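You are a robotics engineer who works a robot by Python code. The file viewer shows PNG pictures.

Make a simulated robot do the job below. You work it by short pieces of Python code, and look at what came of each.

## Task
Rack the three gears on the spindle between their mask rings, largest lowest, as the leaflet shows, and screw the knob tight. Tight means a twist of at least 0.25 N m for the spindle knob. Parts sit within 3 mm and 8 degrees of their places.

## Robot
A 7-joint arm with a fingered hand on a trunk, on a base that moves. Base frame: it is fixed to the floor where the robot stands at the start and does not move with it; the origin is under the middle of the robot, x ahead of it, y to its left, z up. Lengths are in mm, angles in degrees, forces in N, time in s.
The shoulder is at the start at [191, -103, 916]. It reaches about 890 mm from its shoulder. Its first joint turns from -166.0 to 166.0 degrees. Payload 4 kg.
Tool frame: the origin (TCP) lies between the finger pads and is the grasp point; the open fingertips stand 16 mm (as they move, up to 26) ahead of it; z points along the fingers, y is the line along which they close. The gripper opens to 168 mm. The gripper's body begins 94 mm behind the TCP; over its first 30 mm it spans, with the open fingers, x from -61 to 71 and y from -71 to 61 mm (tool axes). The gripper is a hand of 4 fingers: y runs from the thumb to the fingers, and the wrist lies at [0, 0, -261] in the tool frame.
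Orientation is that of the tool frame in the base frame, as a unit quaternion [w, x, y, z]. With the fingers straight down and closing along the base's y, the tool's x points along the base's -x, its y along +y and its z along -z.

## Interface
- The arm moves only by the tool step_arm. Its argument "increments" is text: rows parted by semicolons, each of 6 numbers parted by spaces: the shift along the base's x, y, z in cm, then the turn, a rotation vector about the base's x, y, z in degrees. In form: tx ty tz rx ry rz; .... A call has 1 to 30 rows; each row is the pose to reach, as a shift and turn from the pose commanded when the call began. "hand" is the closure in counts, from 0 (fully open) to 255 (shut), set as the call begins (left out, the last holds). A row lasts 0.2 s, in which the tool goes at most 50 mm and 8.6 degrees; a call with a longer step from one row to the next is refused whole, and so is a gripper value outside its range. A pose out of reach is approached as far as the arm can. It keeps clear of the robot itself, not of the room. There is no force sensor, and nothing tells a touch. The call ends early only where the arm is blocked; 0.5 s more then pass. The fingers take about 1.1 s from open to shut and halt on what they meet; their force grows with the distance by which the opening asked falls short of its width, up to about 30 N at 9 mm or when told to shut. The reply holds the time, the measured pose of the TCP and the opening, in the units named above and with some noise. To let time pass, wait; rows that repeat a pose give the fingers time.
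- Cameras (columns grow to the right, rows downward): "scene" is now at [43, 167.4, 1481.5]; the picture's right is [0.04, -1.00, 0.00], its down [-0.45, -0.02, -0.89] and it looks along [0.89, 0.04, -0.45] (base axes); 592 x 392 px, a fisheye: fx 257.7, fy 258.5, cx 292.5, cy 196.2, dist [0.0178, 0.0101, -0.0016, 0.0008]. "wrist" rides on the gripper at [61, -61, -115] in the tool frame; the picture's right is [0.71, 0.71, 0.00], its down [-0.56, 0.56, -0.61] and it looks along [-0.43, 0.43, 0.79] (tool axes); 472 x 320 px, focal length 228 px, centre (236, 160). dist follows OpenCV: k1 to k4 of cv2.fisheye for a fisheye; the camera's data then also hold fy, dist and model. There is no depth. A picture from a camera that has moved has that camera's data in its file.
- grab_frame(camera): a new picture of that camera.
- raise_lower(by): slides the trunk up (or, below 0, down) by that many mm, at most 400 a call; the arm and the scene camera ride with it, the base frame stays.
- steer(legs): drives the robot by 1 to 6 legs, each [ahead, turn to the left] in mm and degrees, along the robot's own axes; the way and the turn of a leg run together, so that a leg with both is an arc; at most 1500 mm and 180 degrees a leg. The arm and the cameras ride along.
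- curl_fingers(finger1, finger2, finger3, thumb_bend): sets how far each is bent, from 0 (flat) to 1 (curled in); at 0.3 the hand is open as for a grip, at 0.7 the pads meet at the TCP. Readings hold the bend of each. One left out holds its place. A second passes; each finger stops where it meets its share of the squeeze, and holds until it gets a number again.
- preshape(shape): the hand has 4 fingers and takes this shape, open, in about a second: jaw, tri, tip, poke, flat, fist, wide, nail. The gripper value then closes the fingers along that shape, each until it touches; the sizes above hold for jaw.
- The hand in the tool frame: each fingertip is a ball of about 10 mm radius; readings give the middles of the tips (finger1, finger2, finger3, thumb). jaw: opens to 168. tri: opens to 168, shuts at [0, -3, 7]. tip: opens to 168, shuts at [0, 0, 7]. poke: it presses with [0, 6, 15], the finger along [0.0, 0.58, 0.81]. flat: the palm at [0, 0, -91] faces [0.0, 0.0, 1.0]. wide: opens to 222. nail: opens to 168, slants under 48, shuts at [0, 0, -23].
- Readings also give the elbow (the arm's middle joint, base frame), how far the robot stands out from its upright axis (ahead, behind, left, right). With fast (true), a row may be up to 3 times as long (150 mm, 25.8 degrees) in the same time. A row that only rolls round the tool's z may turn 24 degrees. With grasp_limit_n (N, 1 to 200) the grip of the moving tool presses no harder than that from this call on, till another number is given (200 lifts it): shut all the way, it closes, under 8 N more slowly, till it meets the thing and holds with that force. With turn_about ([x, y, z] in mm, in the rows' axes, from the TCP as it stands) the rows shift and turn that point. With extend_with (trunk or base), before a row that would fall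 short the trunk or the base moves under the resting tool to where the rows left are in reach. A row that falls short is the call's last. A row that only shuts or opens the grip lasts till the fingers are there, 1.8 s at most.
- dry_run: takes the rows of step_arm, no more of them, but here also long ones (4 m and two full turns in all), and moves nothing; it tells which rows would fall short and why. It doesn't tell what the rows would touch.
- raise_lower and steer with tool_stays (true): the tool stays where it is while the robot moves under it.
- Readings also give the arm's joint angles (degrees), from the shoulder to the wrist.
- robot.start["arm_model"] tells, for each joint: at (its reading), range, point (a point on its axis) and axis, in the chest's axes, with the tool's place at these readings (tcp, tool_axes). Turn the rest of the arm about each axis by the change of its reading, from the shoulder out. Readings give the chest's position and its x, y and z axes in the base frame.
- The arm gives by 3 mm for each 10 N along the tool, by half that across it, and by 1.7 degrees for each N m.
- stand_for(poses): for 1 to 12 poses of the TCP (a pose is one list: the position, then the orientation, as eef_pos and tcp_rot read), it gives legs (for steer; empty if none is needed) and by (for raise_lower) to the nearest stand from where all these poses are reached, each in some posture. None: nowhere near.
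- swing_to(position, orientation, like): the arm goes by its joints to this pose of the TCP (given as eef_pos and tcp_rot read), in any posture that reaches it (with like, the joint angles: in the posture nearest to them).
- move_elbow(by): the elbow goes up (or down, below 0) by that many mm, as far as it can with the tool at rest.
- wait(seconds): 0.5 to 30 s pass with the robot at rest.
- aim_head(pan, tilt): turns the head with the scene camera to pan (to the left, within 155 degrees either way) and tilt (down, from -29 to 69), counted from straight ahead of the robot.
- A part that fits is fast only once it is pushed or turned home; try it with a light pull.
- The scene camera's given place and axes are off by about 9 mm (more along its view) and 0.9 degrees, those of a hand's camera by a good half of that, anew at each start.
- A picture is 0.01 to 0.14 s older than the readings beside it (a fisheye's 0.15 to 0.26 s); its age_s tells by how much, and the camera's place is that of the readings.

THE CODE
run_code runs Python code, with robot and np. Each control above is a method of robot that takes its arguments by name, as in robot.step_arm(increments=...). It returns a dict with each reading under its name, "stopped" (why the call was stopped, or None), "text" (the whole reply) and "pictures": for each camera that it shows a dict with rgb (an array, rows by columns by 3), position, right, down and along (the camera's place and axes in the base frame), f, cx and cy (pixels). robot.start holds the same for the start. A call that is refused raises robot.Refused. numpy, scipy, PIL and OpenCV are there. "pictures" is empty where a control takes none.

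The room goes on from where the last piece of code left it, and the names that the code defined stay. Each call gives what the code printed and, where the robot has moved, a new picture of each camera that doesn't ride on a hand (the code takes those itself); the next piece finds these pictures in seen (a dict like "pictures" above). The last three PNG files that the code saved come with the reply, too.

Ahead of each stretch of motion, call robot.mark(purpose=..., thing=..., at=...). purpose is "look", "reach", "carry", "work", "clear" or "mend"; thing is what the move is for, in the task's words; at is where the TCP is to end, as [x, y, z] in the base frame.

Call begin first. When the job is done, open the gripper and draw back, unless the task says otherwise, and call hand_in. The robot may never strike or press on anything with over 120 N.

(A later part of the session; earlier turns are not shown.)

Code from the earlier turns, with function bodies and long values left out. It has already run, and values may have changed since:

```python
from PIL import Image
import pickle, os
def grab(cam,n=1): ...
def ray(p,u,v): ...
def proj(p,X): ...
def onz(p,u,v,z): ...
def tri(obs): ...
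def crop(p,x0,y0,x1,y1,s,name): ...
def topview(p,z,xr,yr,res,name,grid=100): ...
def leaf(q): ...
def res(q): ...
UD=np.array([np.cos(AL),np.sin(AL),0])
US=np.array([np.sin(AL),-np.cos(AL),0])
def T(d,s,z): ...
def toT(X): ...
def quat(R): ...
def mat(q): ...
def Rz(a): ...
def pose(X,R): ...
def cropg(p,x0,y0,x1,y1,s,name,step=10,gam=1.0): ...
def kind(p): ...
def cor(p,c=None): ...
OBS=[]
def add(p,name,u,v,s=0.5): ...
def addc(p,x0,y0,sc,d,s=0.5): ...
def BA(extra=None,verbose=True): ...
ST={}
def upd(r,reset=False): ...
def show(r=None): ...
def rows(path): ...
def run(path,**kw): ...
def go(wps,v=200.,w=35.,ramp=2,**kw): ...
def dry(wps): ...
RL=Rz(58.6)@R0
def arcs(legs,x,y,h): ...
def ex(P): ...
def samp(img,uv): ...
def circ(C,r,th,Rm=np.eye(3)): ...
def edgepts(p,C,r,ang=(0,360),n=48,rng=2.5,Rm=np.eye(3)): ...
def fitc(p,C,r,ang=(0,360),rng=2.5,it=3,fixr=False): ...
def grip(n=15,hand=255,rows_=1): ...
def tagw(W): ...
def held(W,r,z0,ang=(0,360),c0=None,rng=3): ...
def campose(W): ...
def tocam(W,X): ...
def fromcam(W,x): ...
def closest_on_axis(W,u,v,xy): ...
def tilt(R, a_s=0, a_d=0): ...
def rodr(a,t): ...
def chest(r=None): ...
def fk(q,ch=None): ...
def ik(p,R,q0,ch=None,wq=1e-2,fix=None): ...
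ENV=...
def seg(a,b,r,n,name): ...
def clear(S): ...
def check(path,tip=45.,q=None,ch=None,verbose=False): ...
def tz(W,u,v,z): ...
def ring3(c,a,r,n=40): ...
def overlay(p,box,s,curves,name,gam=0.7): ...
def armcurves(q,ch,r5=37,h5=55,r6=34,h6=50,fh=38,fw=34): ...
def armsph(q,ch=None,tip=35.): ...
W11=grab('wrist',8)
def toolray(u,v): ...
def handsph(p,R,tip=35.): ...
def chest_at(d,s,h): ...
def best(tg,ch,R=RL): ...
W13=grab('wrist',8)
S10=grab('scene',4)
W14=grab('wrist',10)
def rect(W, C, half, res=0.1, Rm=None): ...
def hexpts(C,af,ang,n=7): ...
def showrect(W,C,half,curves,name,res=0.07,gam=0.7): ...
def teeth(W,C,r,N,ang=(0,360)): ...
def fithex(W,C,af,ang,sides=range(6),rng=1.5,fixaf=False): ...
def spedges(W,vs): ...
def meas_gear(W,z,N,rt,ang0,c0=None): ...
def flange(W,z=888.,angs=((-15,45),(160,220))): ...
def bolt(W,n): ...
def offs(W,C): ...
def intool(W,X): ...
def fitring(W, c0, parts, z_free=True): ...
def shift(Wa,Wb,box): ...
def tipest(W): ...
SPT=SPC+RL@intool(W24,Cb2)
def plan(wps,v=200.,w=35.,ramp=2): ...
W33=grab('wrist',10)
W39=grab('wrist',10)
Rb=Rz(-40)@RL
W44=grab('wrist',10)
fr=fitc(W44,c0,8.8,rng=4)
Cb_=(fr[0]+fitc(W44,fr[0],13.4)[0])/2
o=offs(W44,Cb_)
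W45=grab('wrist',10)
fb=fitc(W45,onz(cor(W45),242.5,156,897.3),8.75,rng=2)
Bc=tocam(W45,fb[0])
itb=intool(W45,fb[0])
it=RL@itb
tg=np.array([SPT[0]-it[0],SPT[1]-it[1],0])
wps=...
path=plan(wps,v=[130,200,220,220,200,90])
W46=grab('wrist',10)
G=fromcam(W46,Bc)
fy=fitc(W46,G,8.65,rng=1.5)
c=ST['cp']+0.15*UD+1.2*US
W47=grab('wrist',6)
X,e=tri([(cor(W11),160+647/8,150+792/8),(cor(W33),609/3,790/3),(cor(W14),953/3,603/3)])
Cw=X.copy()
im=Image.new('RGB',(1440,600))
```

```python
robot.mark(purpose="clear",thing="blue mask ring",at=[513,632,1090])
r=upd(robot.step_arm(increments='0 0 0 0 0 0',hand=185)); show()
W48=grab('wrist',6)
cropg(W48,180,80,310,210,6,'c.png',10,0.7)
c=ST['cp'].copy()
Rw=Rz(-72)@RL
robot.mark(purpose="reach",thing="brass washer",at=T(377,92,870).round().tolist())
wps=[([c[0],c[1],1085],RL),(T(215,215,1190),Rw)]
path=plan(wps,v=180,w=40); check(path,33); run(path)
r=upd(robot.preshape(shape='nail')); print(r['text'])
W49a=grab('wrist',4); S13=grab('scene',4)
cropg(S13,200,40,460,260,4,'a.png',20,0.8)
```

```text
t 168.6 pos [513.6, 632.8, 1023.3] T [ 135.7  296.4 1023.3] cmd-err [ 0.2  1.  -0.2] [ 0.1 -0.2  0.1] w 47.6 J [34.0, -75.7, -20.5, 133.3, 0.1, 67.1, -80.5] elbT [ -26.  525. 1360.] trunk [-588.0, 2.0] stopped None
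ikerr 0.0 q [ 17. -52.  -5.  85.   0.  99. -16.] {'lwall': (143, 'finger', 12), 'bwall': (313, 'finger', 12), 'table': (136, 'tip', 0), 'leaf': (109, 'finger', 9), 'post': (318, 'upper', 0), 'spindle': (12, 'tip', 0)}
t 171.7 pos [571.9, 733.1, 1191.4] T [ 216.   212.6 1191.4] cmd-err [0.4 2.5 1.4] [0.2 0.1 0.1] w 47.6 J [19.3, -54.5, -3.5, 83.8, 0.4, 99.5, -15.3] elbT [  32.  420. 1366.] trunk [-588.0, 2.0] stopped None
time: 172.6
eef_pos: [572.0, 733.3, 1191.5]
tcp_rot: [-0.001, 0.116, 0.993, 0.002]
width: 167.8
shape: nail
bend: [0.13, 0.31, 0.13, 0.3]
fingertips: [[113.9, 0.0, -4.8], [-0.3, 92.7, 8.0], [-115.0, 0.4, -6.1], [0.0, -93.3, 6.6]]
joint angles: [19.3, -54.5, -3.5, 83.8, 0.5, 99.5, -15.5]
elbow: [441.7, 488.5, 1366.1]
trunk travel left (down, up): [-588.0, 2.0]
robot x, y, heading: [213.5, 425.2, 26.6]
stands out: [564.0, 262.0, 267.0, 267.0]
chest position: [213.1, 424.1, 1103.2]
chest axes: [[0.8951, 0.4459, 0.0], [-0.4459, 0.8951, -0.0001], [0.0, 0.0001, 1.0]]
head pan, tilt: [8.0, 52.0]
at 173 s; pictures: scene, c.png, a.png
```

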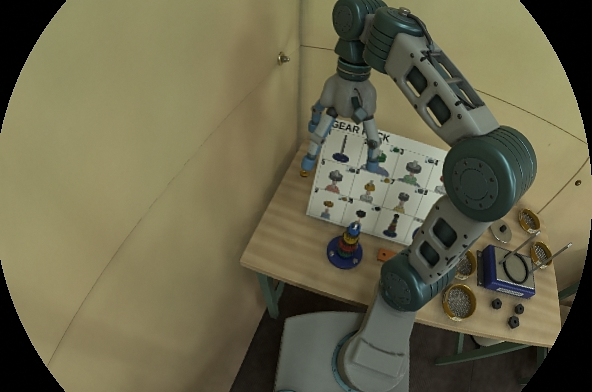

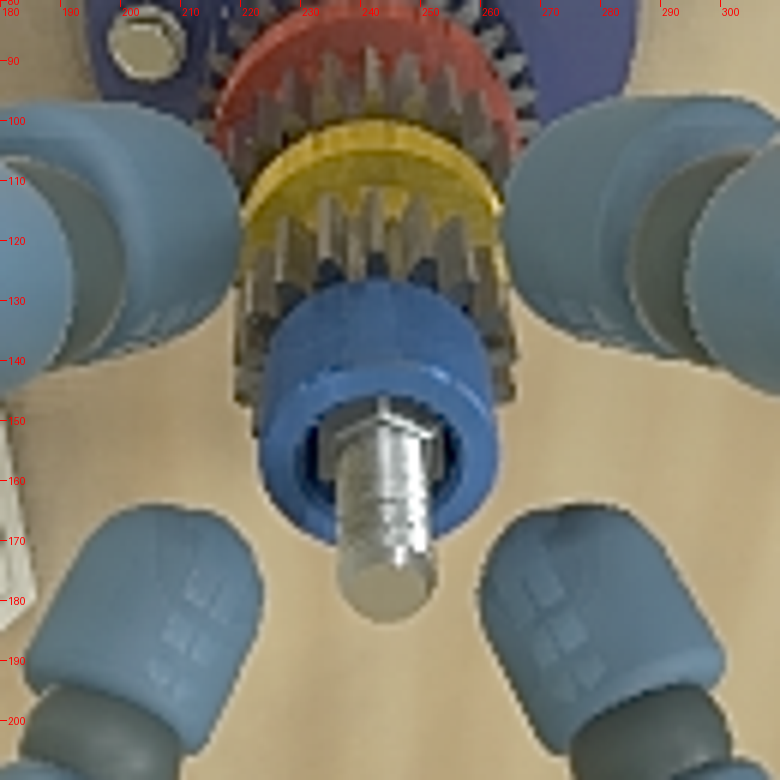

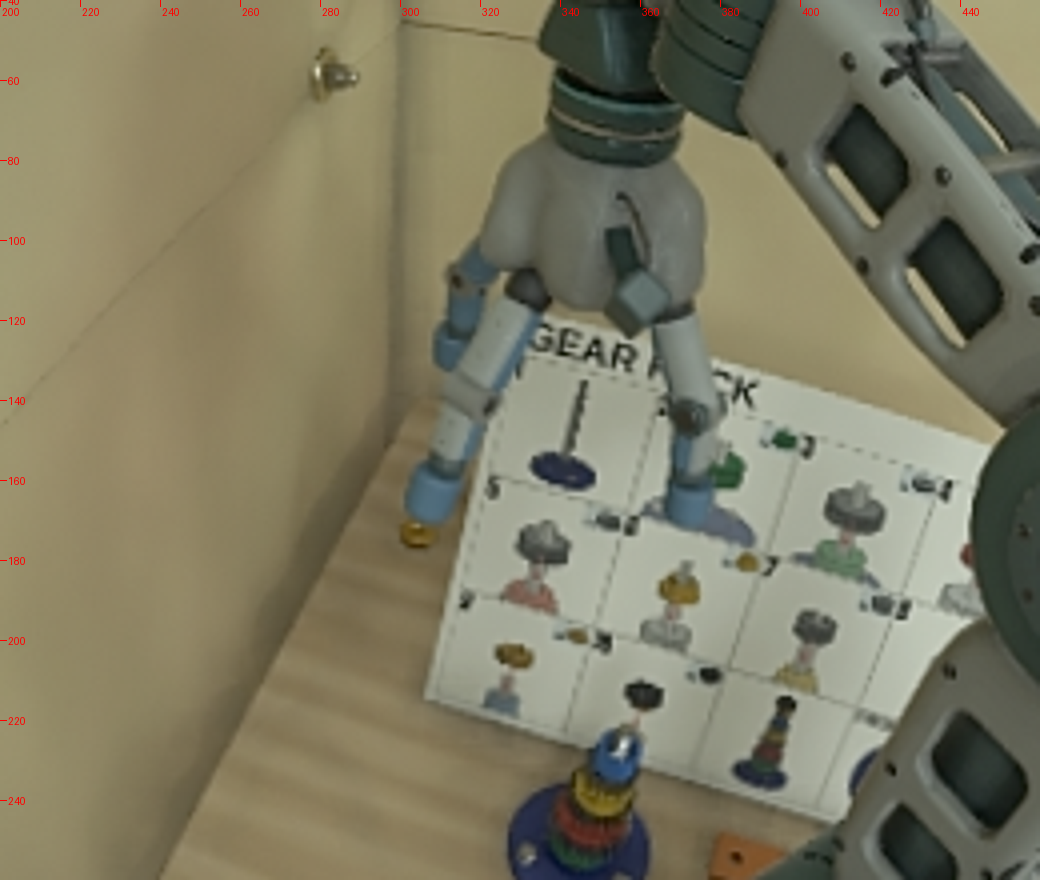

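```python
r=go([(T(280,135,1192),Rw)],v=80,hand=191); print(r['fingertips'],r['bend'])
W49=grab('wrist',8); S14=grab('scene',4)
cropg(S14,240,20,440,240,5,'a.png',20,0.8)
cropg(W49,0,0,472,320,3,'b.png',20)
```

```text
t 175.0 pos [616.8, 824.6, 1192.9] T [ 281.1  134.3 1192.9] cmd-err [0.9 1.  0.9] [0.2 0.1 0.1] w 45.1 J [8.6, -41.4, 16.0, 59.4, 0.4, 104.4, -17.8] elbT [  91.  329. 1344.] trunk [-588.0, 2.0] stopped None
[[123.1, -0.3, -11.9], [-0.2, 31.9, -20.9], [-123.4, 0.1, -12.0], [0.8, -29.1, -23.5]] [0.05, 0.64, 0.05, 0.45]
at 175 s; pictures: scene, a.png, b.png
```

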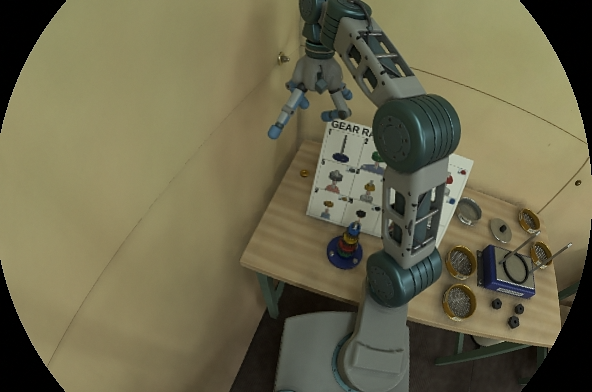

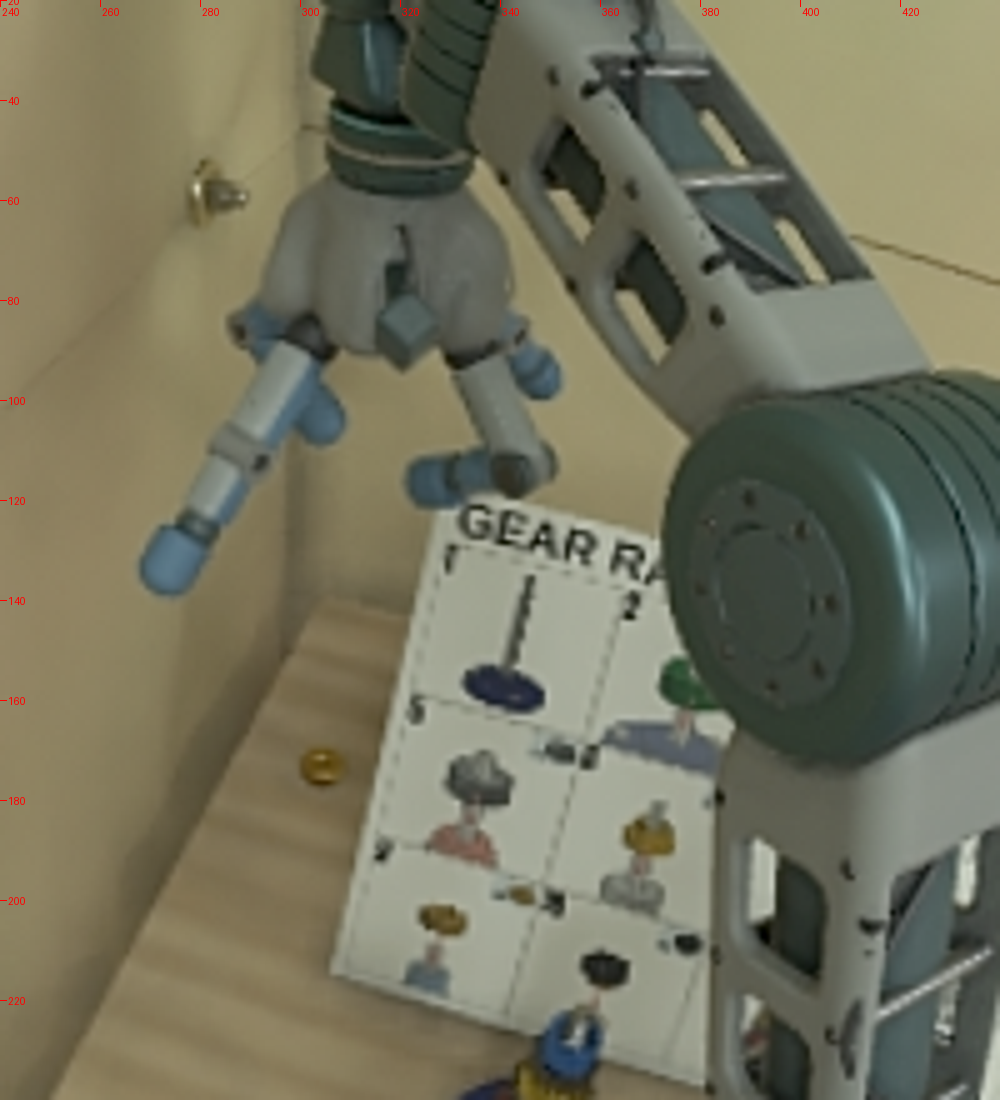

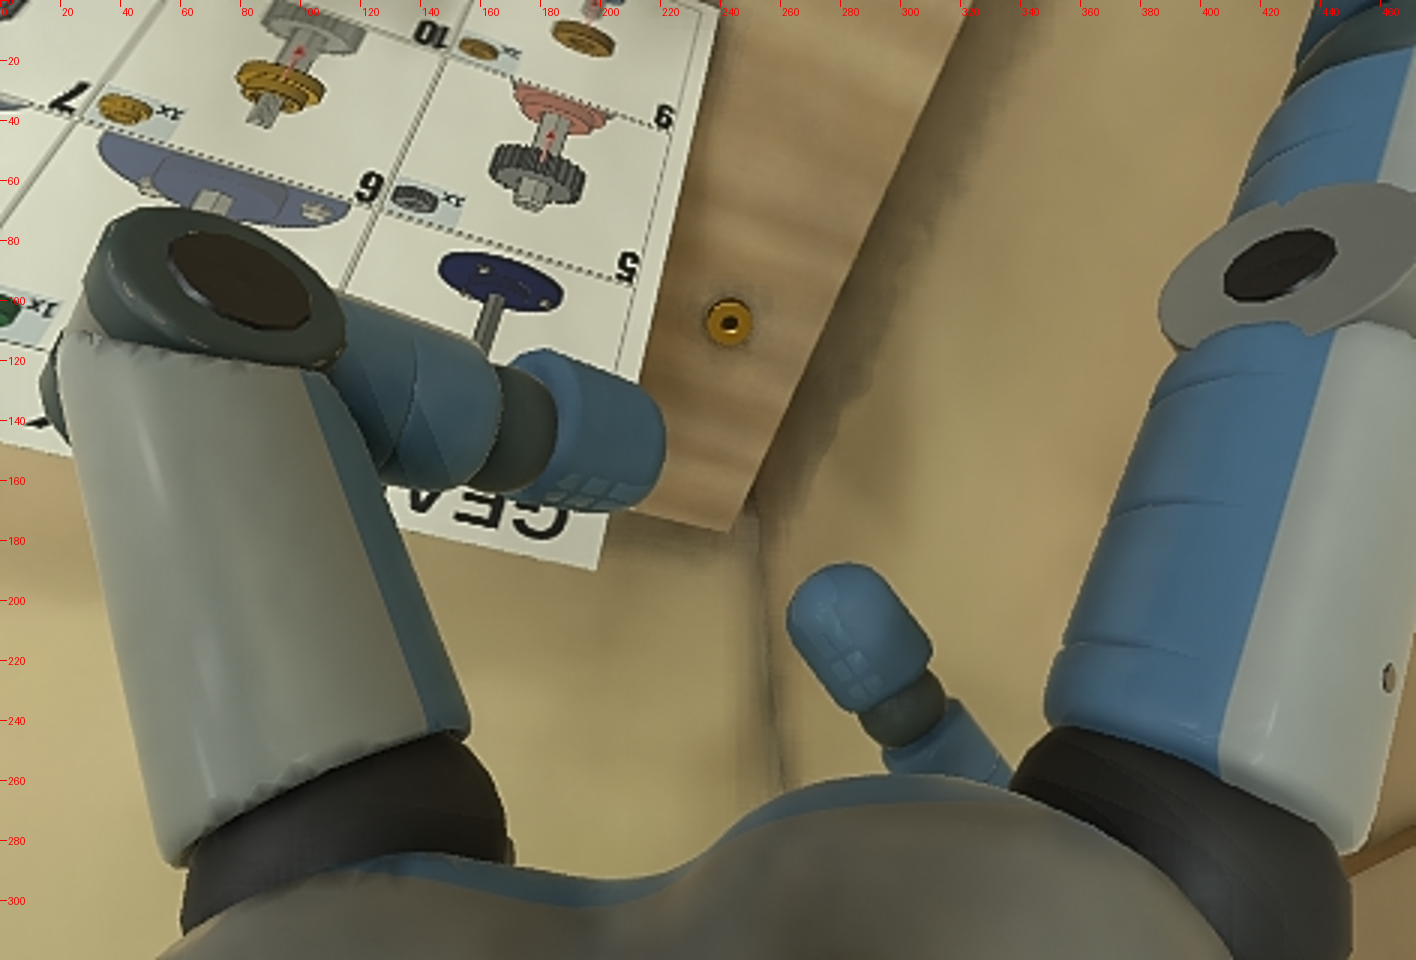

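```python
add(W49,'leafTL',597/3,570/3,0.4); add(S10,'leafTL',230+592/6,100+98/6); add(W13,'gl',518/3,509/3,1.0)
X,e=tri([(cor(o[0]),o[2],o[3]) for o in OBS if o[1]=='leafTL']); print('leafTL',toT(X),e)
fw=fitc(W49,Cw,15,rng=2); print(fw,toT(fw[0]))
X,e=tri([(cor(W11),160+647/8,150+792/8),(cor(W33),202.9,263.7),(cor(W14),953/3,603/3),(cor(W49),*fw[3])]); print(toT(X),e); Cw=X.copy()
th=np.linspace(0,6.3,60)
ims=[]
for W,box,s in ((W33,(188,248,218,274),20),(W39,(0,90,36,130),13),(W14,(305,184,335,214),18)):
    # top circle fitted in this picture, then bottom circles for 8 and 10 mm
    f=fitc(W,Cw,15,ang={id(W33):(0,360),id(W39):(170,350),id(W14):(120,300)}[id(W)],rng=2,fixr=True)
    overlay(W,box,s,[(circ(f[0],15,th),'cyan'),(circ(f[0]-[0,0,9],15,th),'red')],'t.png',0.8); ims.append(Image.open('t.png').copy())
im=Image.new('RGB',(1620,540)); x=0
for a in ims: im.paste(a,(x,0)); x+=a.width+4
im.save('a.png'); os.remove('t.png')
```

```text
leafTL [ 367.73809251  151.48116309 1144.71241358] [array([-0.1,  0.3]), array([ 0.3, -0.3]), array([-0.3, -0.1]), array([0.1, 0.2]), array([-1.2,  0.9]), array([-0.3,  0.2])]
(array([699.39807484, 889.46052825, 888.2614182 ]), np.float64(15.387247922720169), np.float64(0.4336119470146258), array([243.69156226, 107.90279259])) [376.64411003  90.64598643 888.2614182 ]
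[376.92717404  91.35155272 888.30138274] [array([0.1, 0.3]), array([ 0.1, -0.7]), array([-0.4,  0.5]), array([-0.4,  0. ])]
at 175 s; pictures: a.png
```

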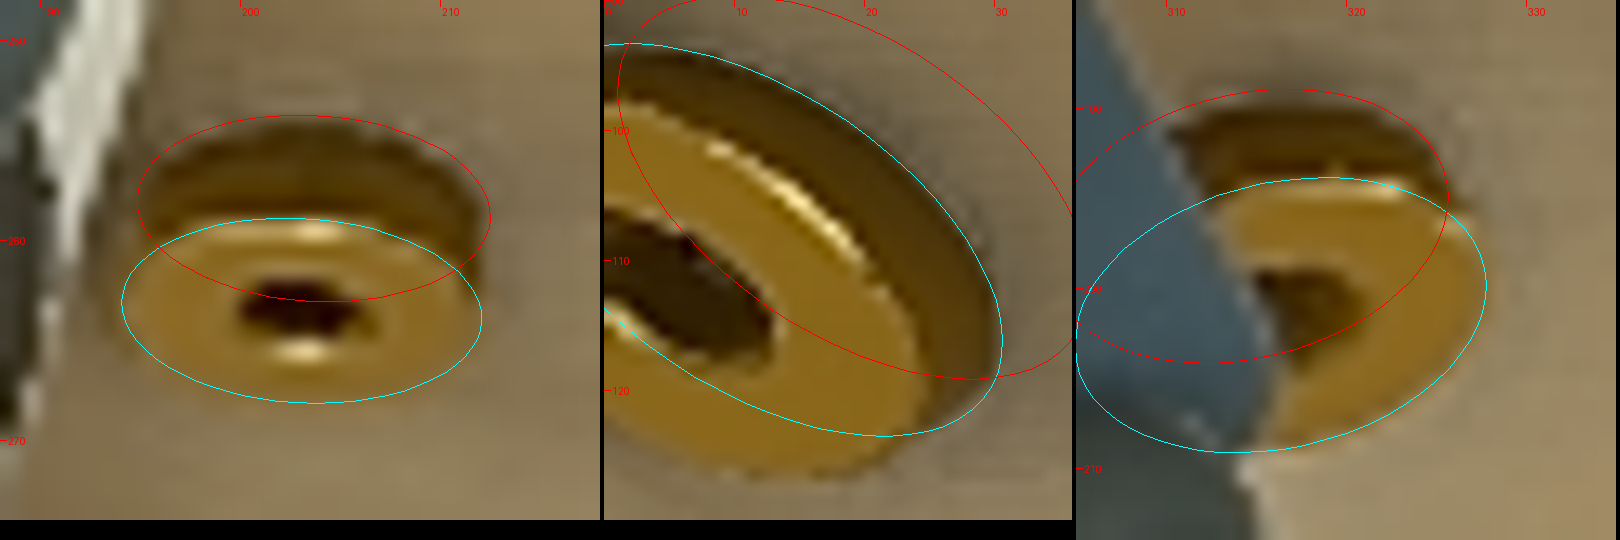

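```python
ENV.update(leaf_s=(150,571))
Rw=Rz(-90)@RL
for a in (0,-1.5,-3):
    Rt=tilt(Rw,a)
    wps=[(T(305,82,1150),Rw),(T(376,80,1040),Rw),(T(377,86,955),Rt),(T(377,91.3,915),Rt),(T(377,91.3,894.5),Rt)]
    check(plan(wps,v=120),31)
wps=[(T(300,84,1150),Rw),(T(374,80,1040),Rw),(T(377,86,955),Rw),(T(377,91.3,915),Rw),(T(377,91.3,894.5),Rw)]
q=check(plan(wps,v=120),31,verbose=True)
```

```text
ikerr 0.0 q [ 13. -42.  46.  72.  -0.  62.  -3.] {'lwall': (21, 'finger', 6), 'bwall': (163, 'finger', 12), 'table': (-2, 'tip', 16), 'leaf': (8, 'finger', 9), 'post': (369, 'upper', 15), 'spindle': (98, 'upper', 16)}
ikerr 0.0 q [ 12. -42.  47.  71.   2.  63.  -4.] {'lwall': (21, 'finger', 6), 'bwall': (163, 'finger', 12), 'table': (-3, 'tip', 16), 'leaf': (8, 'finger', 9), 'post': (371, 'upper', 16), 'spindle': (95, 'upper', 16)}
ikerr 0.0 q [ 10. -41.  47.  70.   5.  64.  -6.] {'lwall': (21, 'finger', 6), 'bwall': (163, 'finger', 12), 'table': (-3, 'tip', 16), 'leaf': (8, 'finger', 9), 'post': (375, 'upper', 15), 'spindle': (93, 'upper', 16)}
0 [ 282.  130. 1188.] [  8. -41.  16.  59.   0. 104. -16.] 0.0 {'lwall': (60, 'finger'), 'bwall': (248, 'finger'), 'table': (181, 'upper'), 'leaf': (58, 'tip'), 'post': (381, 'upper'), 'spindle': (118, 'upper')}
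1 [ 287.  118. 1178.] [  7. -40.  18.  59.   0. 103. -11.] 0.0 {'lwall': (50, 'finger'), 'bwall': (245, 'finger'), 'table': (181, 'upper'), 'leaf': (51, 'tip'), 'post': (384, 'upper'), 'spindle': (116, 'upper')}
2 [ 293.  101. 1164.] [  5. -39.  21.  58.   0. 101.  -4.] 0.0 {'lwall': (37, 'finger'), 'bwall': (242, 'finger'), 'table': (181, 'upper'), 'leaf': (44, 'tip'), 'post': (389, 'upper'), 'spindle': (114, 'upper')}
3 [ 302.   88. 1149.] [  4. -38.  23.  58.   0.  99.   0.] 0.0 {'lwall': (27, 'finger'), 'bwall': (237, 'finger'), 'table': (181, 'upper'), 'leaf': (36, 'tip'), 'post': (392, 'upper'), 'spindle': (112, 'upper')}
4 [ 313.   83. 1130.] [  4. -37.  26.  58.   0.  96.   1.] 0.0 {'lwall': (24, 'finger'), 'bwall': (227, 'finger'), 'table': (181, 'upper'), 'leaf': (21, 'finger'), 'post': (392, 'upper'), 'spindle': (111, 'upper')}
5 [ 327.   83. 1110.] [  5. -37.  28.  59.   0.  93.   0.] 0.0 {'lwall': (23, 'finger'), 'bwall': (214, 'finger'), 'table': (181, 'upper'), 'leaf': (8, 'finger'), 'post': (390, 'upper'), 'spindle': (110, 'upper')}
6 [ 339.   82. 1092.] [  5. -37.  30.  59.   0.  91.  -1.] 0.0 {'lwall': (22, 'finger'), 'bwall': (201, 'finger'), 'table': (181, 'upper'), 'leaf': (14, 'finger'), 'post': (388, 'upper'), 'spindle': (108, 'upper')}
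7 [ 353.   81. 1072.] [  6. -36.  33.  59.  -0.  88.  -2.] 0.0 {'lwall': (22, 'finger'), 'bwall': (188, 'finger'), 'table': (175, 'tip'), 'leaf': (23, 'finger'), 'post': (387, 'upper'), 'spindle': (106, 'upper')}
8 [ 365.   81. 1053.] [  6. -35.  35.  59.  -0.  86.  -3.] 0.0 {'lwall': (21, 'finger'), 'bwall': (175, 'finger'), 'table': (156, 'tip'), 'leaf': (14, 'finger'), 'post': (386, 'upper'), 'spindle': (104, 'upper')}
9 [ 373.   81. 1031.] [  7. -36.  37.  60.  -0.  83.  -3.] 0.0 {'lwall': (21, 'finger'), 'bwall': (167, 'finger'), 'table': (135, 'tip'), 'leaf': (8, 'finger'), 'post': (385, 'upper'), 'spindle': (103, 'upper')}
10 [ 375.   82. 1009.] [  8. -37.  38.  62.  -0.  79.  -3.] 0.0 {'lwall': (23, 'finger'), 'bwall': (165, 'finger'), 'table': (113, 'tip'), 'leaf': (9, 'finger'), 'post': (381, 'upper'), 'spindle': (104, 'upper')}
11 [376.  84. 986.] [  9. -38.  39.  65.  -0.  75.  -3.] 0.0 {'lwall': (24, 'finger'), 'bwall': (164, 'finger'), 'table': (89, 'tip'), 'leaf': (13, 'palm'), 'post': (378, 'upper'), 'spindle': (105, 'upper')}
12 [377.  86. 962.] [ 10. -40.  41.  68.  -0.  72.  -3.] 0.0 {'lwall': (26, 'finger'), 'bwall': (164, 'finger'), 'table': (66, 'tip'), 'leaf': (15, 'palm'), 'post': (375, 'upper'), 'spindle': (105, 'upper')}
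13 [377.  88. 940.] [ 11. -40.  42.  70.  -0.  68.  -3.] 0.0 {'lwall': (28, 'finger'), 'bwall': (163, 'finger'), 'table': (43, 'tip'), 'leaf': (19, 'palm'), 'post': (372, 'upper'), 'spindle': (103, 'upper')}
14 [377.  90. 916.] [ 12. -41.  44.  71.  -0.  65.  -3.] 0.0 {'lwall': (31, 'finger'), 'bwall': (163, 'finger'), 'table': (20, 'tip'), 'leaf': (23, 'j6'), 'post': (370, 'upper'), 'spindle': (101, 'upper')}
15 [377.  91. 900.] [ 13. -42.  45.  72.  -0.  62.  -3.] 0.0 {'lwall': (32, 'finger'), 'bwall': (163, 'finger'), 'table': (4, 'tip'), 'leaf': (14, 'j6'), 'post': (369, 'upper'), 'spindle': (99, 'upper')}
16 [377.  91. 894.] [ 13. -42.  46.  73.  -0.  62.  -3.] 0.0 {'lwall': (32, 'finger'), 'bwall': (163, 'finger'), 'table': (-2, 'tip'), 'leaf': (14, 'j6'), 'post': (369, 'upper'), 'spindle': (98, 'upper')}
ikerr 0.0 q [ 13. -42.  46.  73.  -0.  62.  -3.] {'lwall': (21, 'finger', 8), 'bwall': (163, 'finger', 13), 'table': (-2, 'tip', 16), 'leaf': (8, 'finger', 5), 'post': (369, 'upper', 15), 'spindle': (98, 'upper', 16)}
at 175 s; pictures: none, as the robot has not moved
```

```python
r=upd(robot.preshape(shape='jaw')); print(r['fingertips'])
wps=[(T(282,118,1188),Rz(-82)@RL),(T(298,76,1150),Rw),(T(372,74,1040),Rw),(T(377,86,950),Rw)]
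path=plan(wps,v=[25,90,130,110]); check(path,31)
r=run(path,hand=190); print(r['fingertips'])
W50=grab('wrist',10); S15=grab('scene',4)
cropg(W50,0,0,472,320,3,'a.png',20)
u,v=proj(cor(W50),Cw)[0].astype(int)
cropg(W50,u-35,v-35,u+35,v+35,12,'b.png',10,0.7)
cropg(S15,260,60,400,230,6,'c.png',20,0.8)
```

```text
[[95.0, -0.3, 6.4], [1.0, 92.4, 6.9], [-94.7, 0.2, 6.1], [0.1, -90.2, 7.8]]
ikerr 0.0 q [ 11. -40.  42.  68.  -0.  70.  -3.] {'lwall': (15, 'finger', 10), 'bwall': (163, 'finger', 18), 'table': (53, 'tip', 18), 'leaf': (12, 'finger', 14), 'post': (374, 'upper', 17), 'spindle': (102, 'upper', 13)}
t 180.2 pos [699.9, 895.5, 950.6] T [378.6  84.9 950.6] cmd-err [1.2 1.4 0.6] [-0.1 -0.1  0.1] w 42.5 J [6.9, -35.1, 40.2, 70.5, 0.3, 69.3, -4.3] elbT [ 166.  268. 1277.] trunk [-588.0, 2.0] stopped None
[[31.1, 0.5, 7.5], [0.4, 31.7, 7.4], [-30.9, 0.1, 6.4], [-1.1, -31.3, 6.7]]
at 180 s; pictures: scene, a.png, b.png, c.png
```

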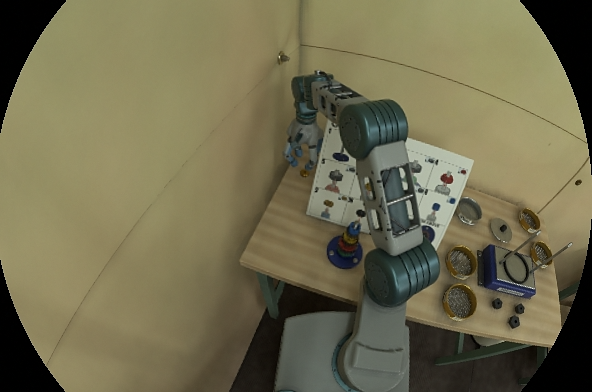

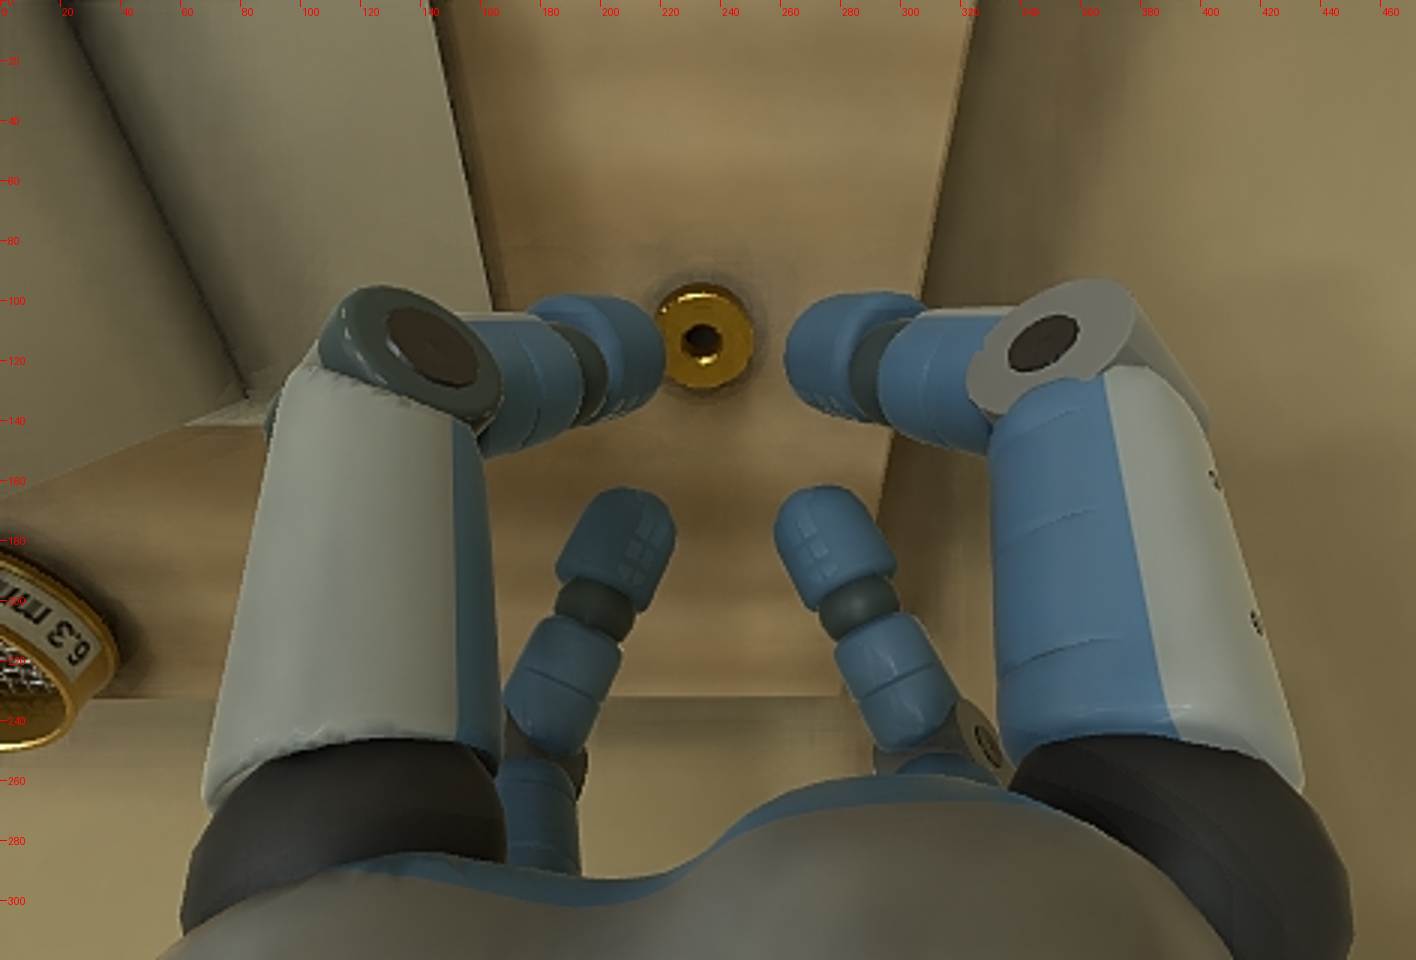

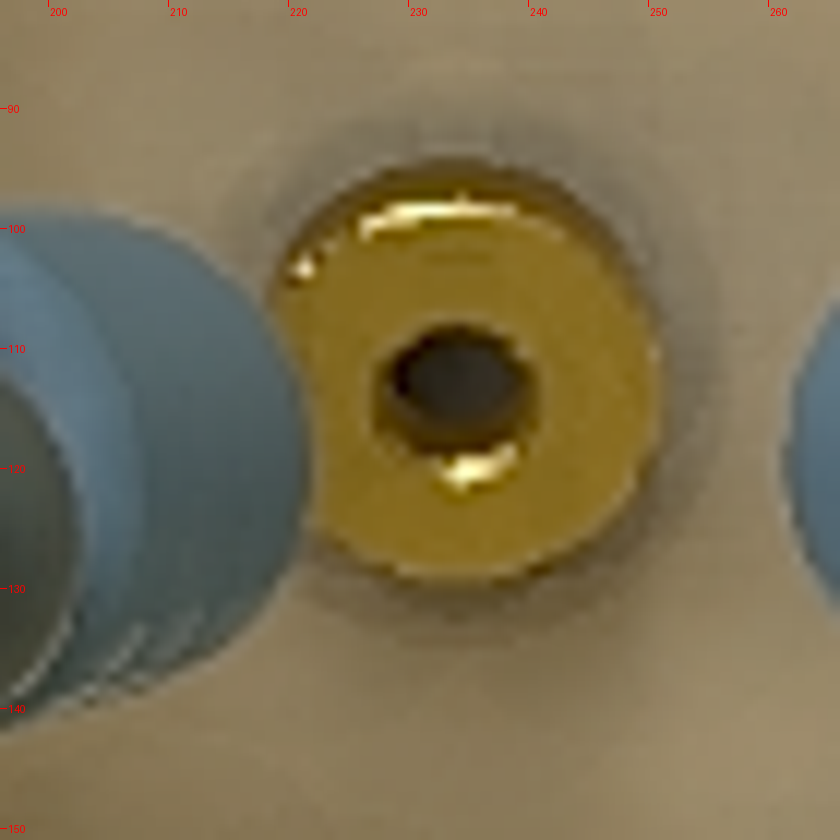

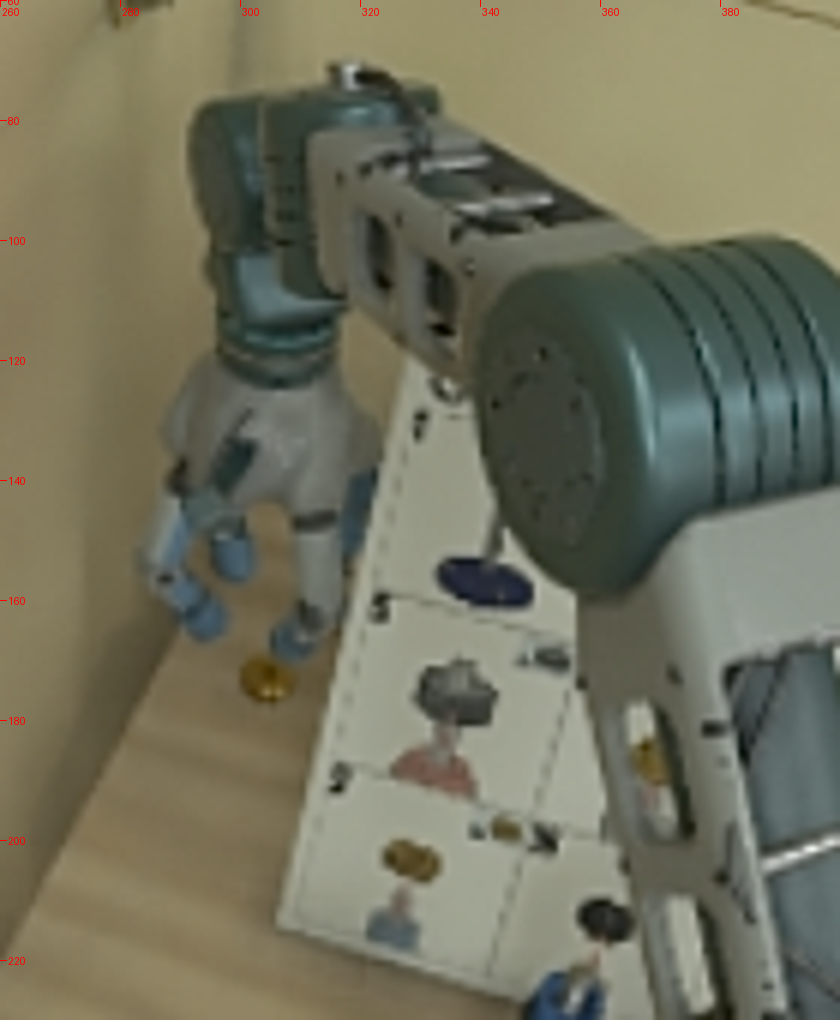

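```python
fw=fitc(W50,onz(cor(W50),234.2,114,888.2),15,ang=(-60,190),rng=1.5); print(fw,toT(fw[0]))
o=offs(W50,fw[0]); print(o)
c=ST['cp']+o[0]*UD+o[1]*US
r=go([([c[0],c[1],912],Rw),([c[0],c[1],894.8],Rw)],v=[70,30],hand=196); print(r['fingertips'])
W51=grab('wrist',8)
cropg(W51,190,100,300,200,8,'a.png',10,0.7)
C51=fitring(W51,onz(cor(W51),242,150,888.2),[(15,0,(0,360))])[0]; print(intool(W51,C51),intool(W51,fitc(W51,onz(cor(W51),*proj(cor(W51),C51)[0],888.2),15,rng=1.5)[0]))
```

```text
(array([697.55095868, 890.57323699, 888.2       ]), np.float64(14.80676202818817), np.float64(0.19373849762347284), array([234.37683988, 114.33439422])) [375.11042984  89.13014214 888.2       ]
[ -0.73042605   6.23338309 -61.21787343]
t 182.2 pos [699.5, 890.2, 897.6] T [376.9  90.  897.6] cmd-err [0.1 2.4 2.8] [-0.1 -0.1  0.1] w 37.5 J [8.3, -36.5, 43.7, 75.4, 0.2, 60.9, -4.2] elbT [ 170.  270. 1262.] trunk [-588.0, 2.0] stopped None
[[29.5, -0.2, 6.8], [-0.1, 29.8, 6.8], [-29.1, 0.4, 7.0], [-0.1, -28.9, 6.9]]
[-3.35156984  3.18694103 11.48330291] [-2.43469908  2.13656717  9.44966805]
at 182 s; pictures: scene, a.png
```

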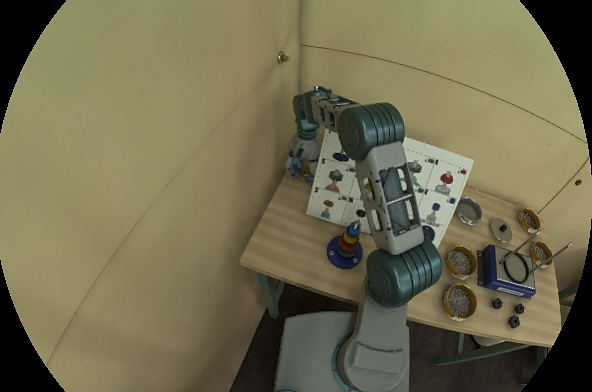

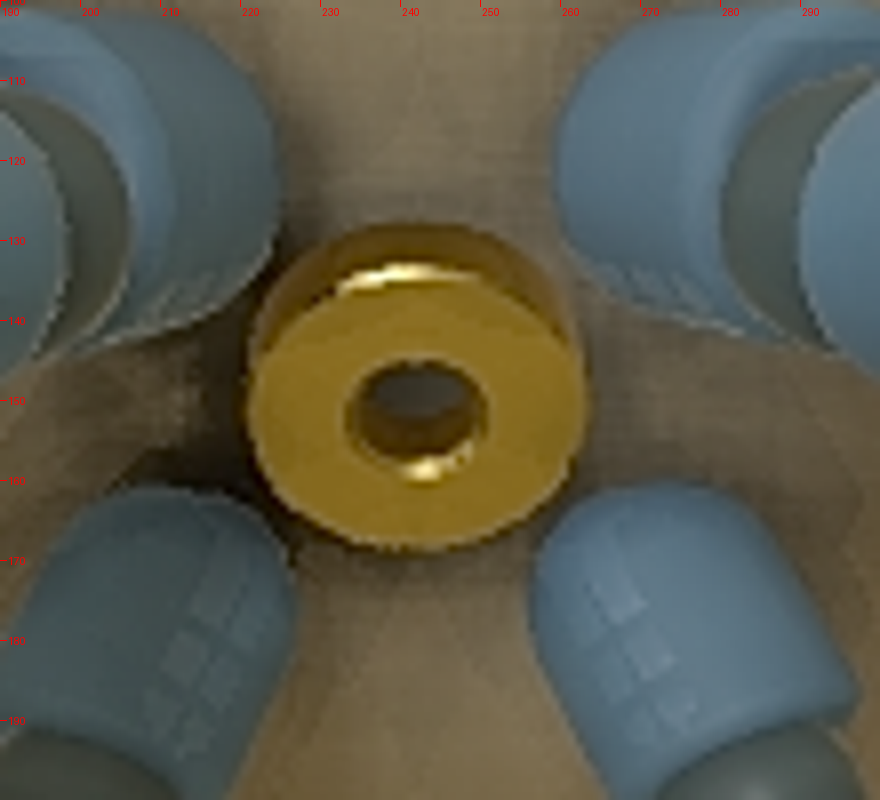

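```python
c=ST['cp']+1.5*UD+[0,0,-1.5]
run([(c,Rw)])
grip(7)
W52=grab('wrist',8)
robot.mark(purpose="carry",thing="brass washer",at=[511,633,1040])
r=go([([c[0],c[1],904],Rw)],v=20); print(r['fingertips'])
W53=grab('wrist',8)
im=Image.new('RGB',(1440,800)); im.paste(cropg(W52,197,100,287,200,8,None,10,0.7),(0,0)); im.paste(cropg(W53,197,100,287,200,8,None,10,0.7),(720,0)); im.save('a.png')
```

```text
t 182.7 pos [699.9, 890.6, 897.3] T [377.4  89.7 897.3] cmd-err [-1.   2.4  4. ] [-0.1 -0.1  0.1] w 39.0 J [8.3, -36.4, 43.9, 75.2, 0.2, 61.0, -4.2] elbT [ 177.  267. 1268.] trunk [-588.0, 2.0] stopped None
t 183.5 pos [701.1, 889.5, 898.8] T [378.3  91.  898.8] cmd-err [0.2 1.3 5.5] [-0.1 -0.2  0.1] w 23.9 J [8.3, -36.3, 43.9, 75.0, 0.3, 61.0, -4.4] elbT [ 177.  267. 1268.] trunk [-588.0, 2.0] stopped None
[[23.4, -0.5, 7.0], [0.4, 23.8, 7.5], [-22.0, -0.3, 7.3], [0.1, -22.2, 7.3]] [0.64, 0.63, 0.64, 0.64]
t 185.0 pos [701.5, 890.6, 904.0] T [379.  90. 904.] cmd-err [0.6 2.4 0. ] [-0.1 -0.1  0.1] w 19.6 J [8.1, -36.0, 43.3, 74.6, 0.2, 62.0, -4.5] elbT [ 174.  267. 1269.] trunk [-588.0, 2.0] stopped None
[[13.3, 0.0, 2.7], [0.0, 11.6, 3.0], [-12.1, -0.2, 3.8], [0.6, -13.6, 4.2]]
at 190 s; pictures: scene, a.png
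```

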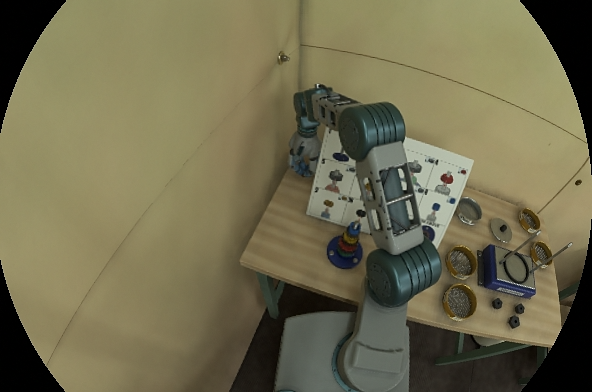

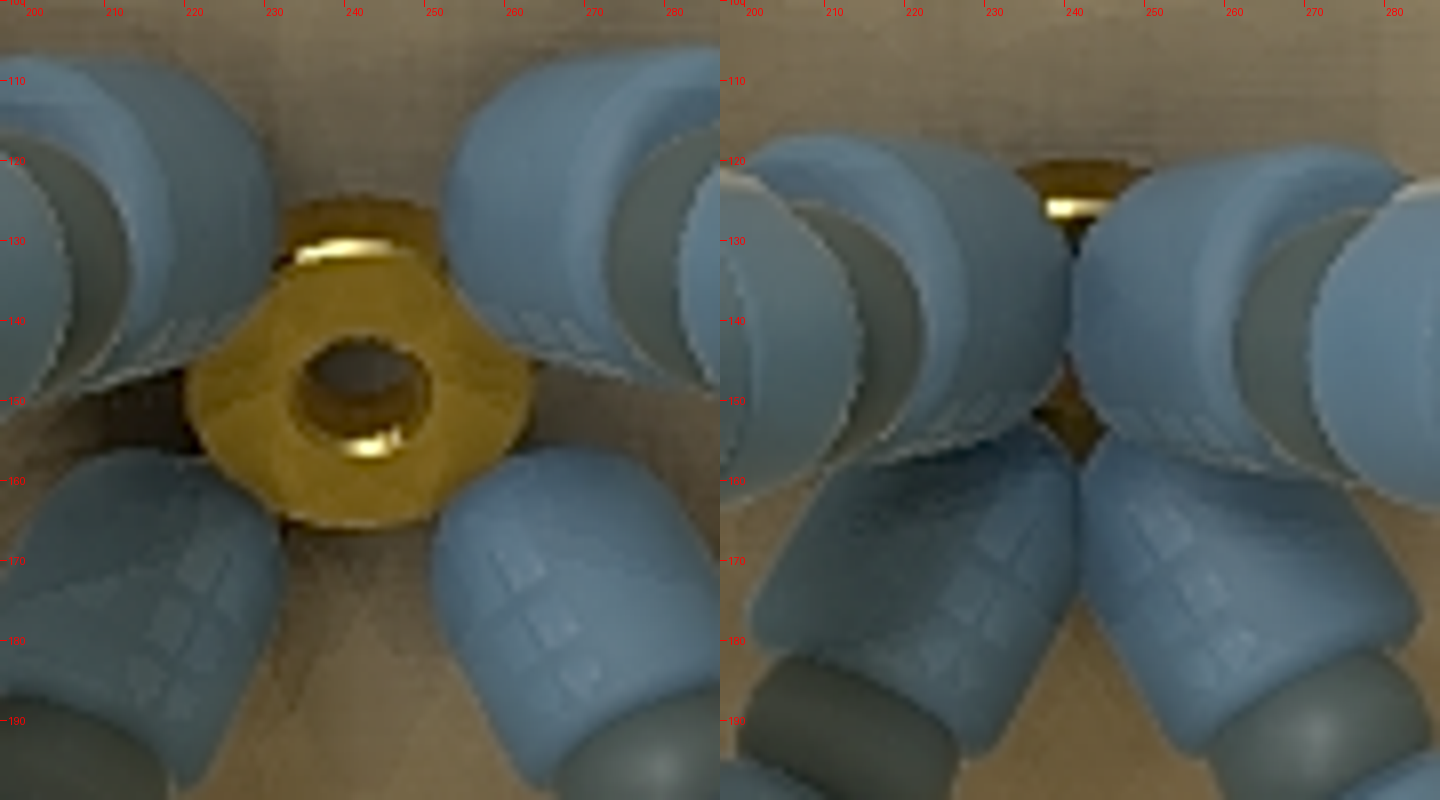

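```python
robot.mark(purpose="mend",thing="brass washer",at=[c[0],c[1],896])
c=ST['cp'].copy()
r=run([(c+[0,0,3],Rw)]*3,hand=196); print(r['fingertips'])
W54=grab('wrist',8)
fw=fitc(W54,onz(cor(W54),242,141,888.2),15,ang=(0,360),rng=3); print(fw,toT(fw[0]),intool(W54,fw[0]))
cropg(W54,190,90,300,190,8,'a.png',10,0.7)
print('rel',intool(W52,fitc(W52,onz(cor(W52),242,149.3,888.2),6.2,rng=1.2)[0]),intool(W51,fitc(W51,onz(cor(W51),242,151.8,888.2),6.2,rng=1.2)[0]))
print(shift(W51,W52,(215,100,270,112)))
```

```text
t 191.1 pos [702.4, 889.6, 908.1] T [379.6  91.2 908.1] cmd-err [1.5 1.4 1.1] [-0.1 -0.1  0.1] w 37.6 J [8.0, -35.9, 43.0, 74.5, 0.2, 62.5, -4.5] elbT [ 172.  267. 1268.] trunk [-588.0, 2.0] stopped None
[[29.0, -0.6, 6.9], [0.5, 29.2, 7.3], [-27.3, 0.0, 6.8], [-0.1, -28.1, 7.1]]
(array([699.97786495, 890.93295614, 888.2       ]), np.float64(14.78509112262054), np.float64(0.21640271651418708), array([241.34823583, 141.64904899])) [377.55387321  89.35117702 888.2       ] [-1.04653886  0.28860934 20.00917372]
rel [-1.58742157  1.38651781 11.23250107] [-1.66969007  1.40891057  9.44659514]
(array([-0.04, -0.03], dtype=float32), 0.771)
at 191 s; pictures: scene, a.png
```

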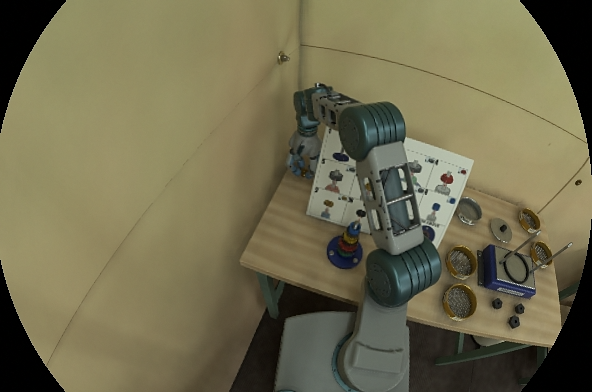

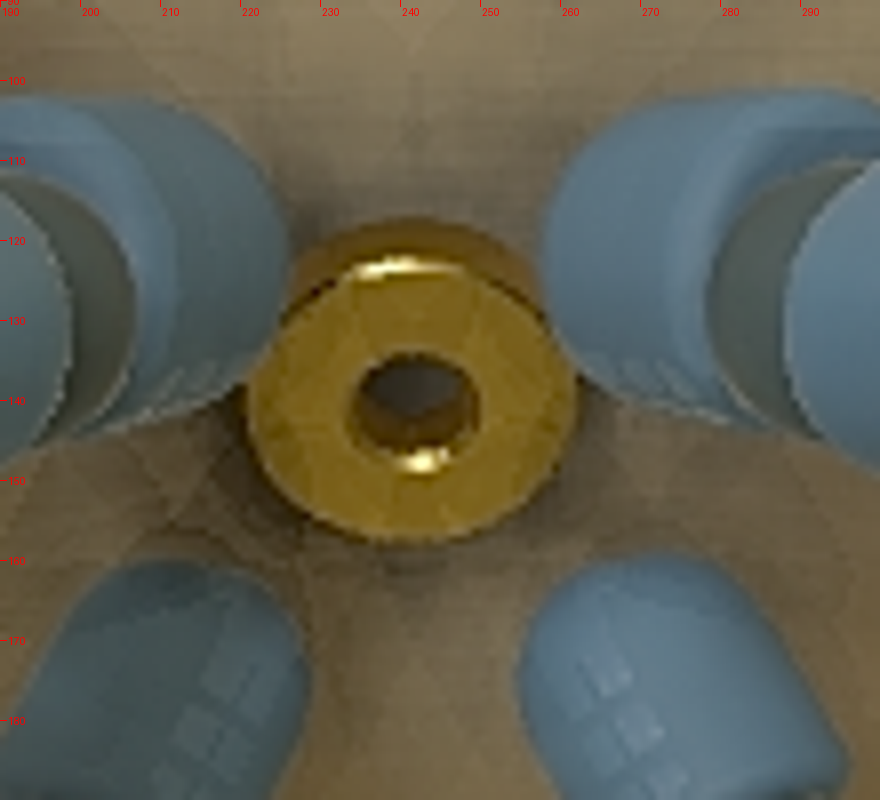

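```python
o=offs(W54,fw[0]); print(o)
c=ST['cp']+o[0]*UD+o[1]*US
r=go([([c[0],c[1],896.0],Rw)],v=25); print(r['fingertips'])
W55a=grab('wrist',4)
r=upd(robot.step_arm(increments='0 0 0 0 0 0; 0 0 0 0 0 0',hand=210,grasp_limit_n=4)); show(); print(r['fingertips'])
W55=grab('wrist',6)
for W in (W55a,W55): print(intool(W,fitc(W,onz(cor(W),242,150.5,888.2),6.2,rng=1.5)[0]))
im=Image.new('RGB',(1440,800)); im.paste(cropg(W55a,197,100,287,200,8,None,10,0.7),(0,0)); im.paste(cropg(W55,197,100,287,200,8,None,10,0.7),(720,0)); im.save('a.png')
```

```text
[  0.1912941    0.82368315 -18.88827375]
t 192.2 pos [703.6, 889.6, 896.1] T [380.8  91.5 896.1] cmd-err [2.4 2.2 0.1] [-0.  -0.1  0.1] w 38.4 J [8.2, -36.0, 43.8, 75.2, 0.1, 60.9, -4.5] elbT [ 174.  266. 1268.] trunk [-588.0, 2.0] stopped None
[[29.0, -0.6, 6.9], [0.4, 29.2, 6.7], [-28.5, -0.6, 6.8], [-0.1, -28.1, 7.1]]
t 192.8 pos [701.5, 889.2, 897.7] T [378.6  91.4 897.7] cmd-err [0.3 1.8 1.7] [-0.1 -0.1  0.1] w 33.4 J [8.2, -36.1, 43.9, 75.3, 0.2, 60.8, -4.5] elbT [ 174.  267. 1265.] trunk [-588.0, 2.0] stopped None
[[21.4, -0.3, 5.3], [-1.0, 22.1, 5.2], [-22.1, 0.3, 5.0], [0.4, -23.0, 5.0]]
[-0.7291191   0.66256203  9.8663646 ]
[-0.31665162 -0.15593562  7.60482612]
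at 193 s; pictures: scene, a.png
```

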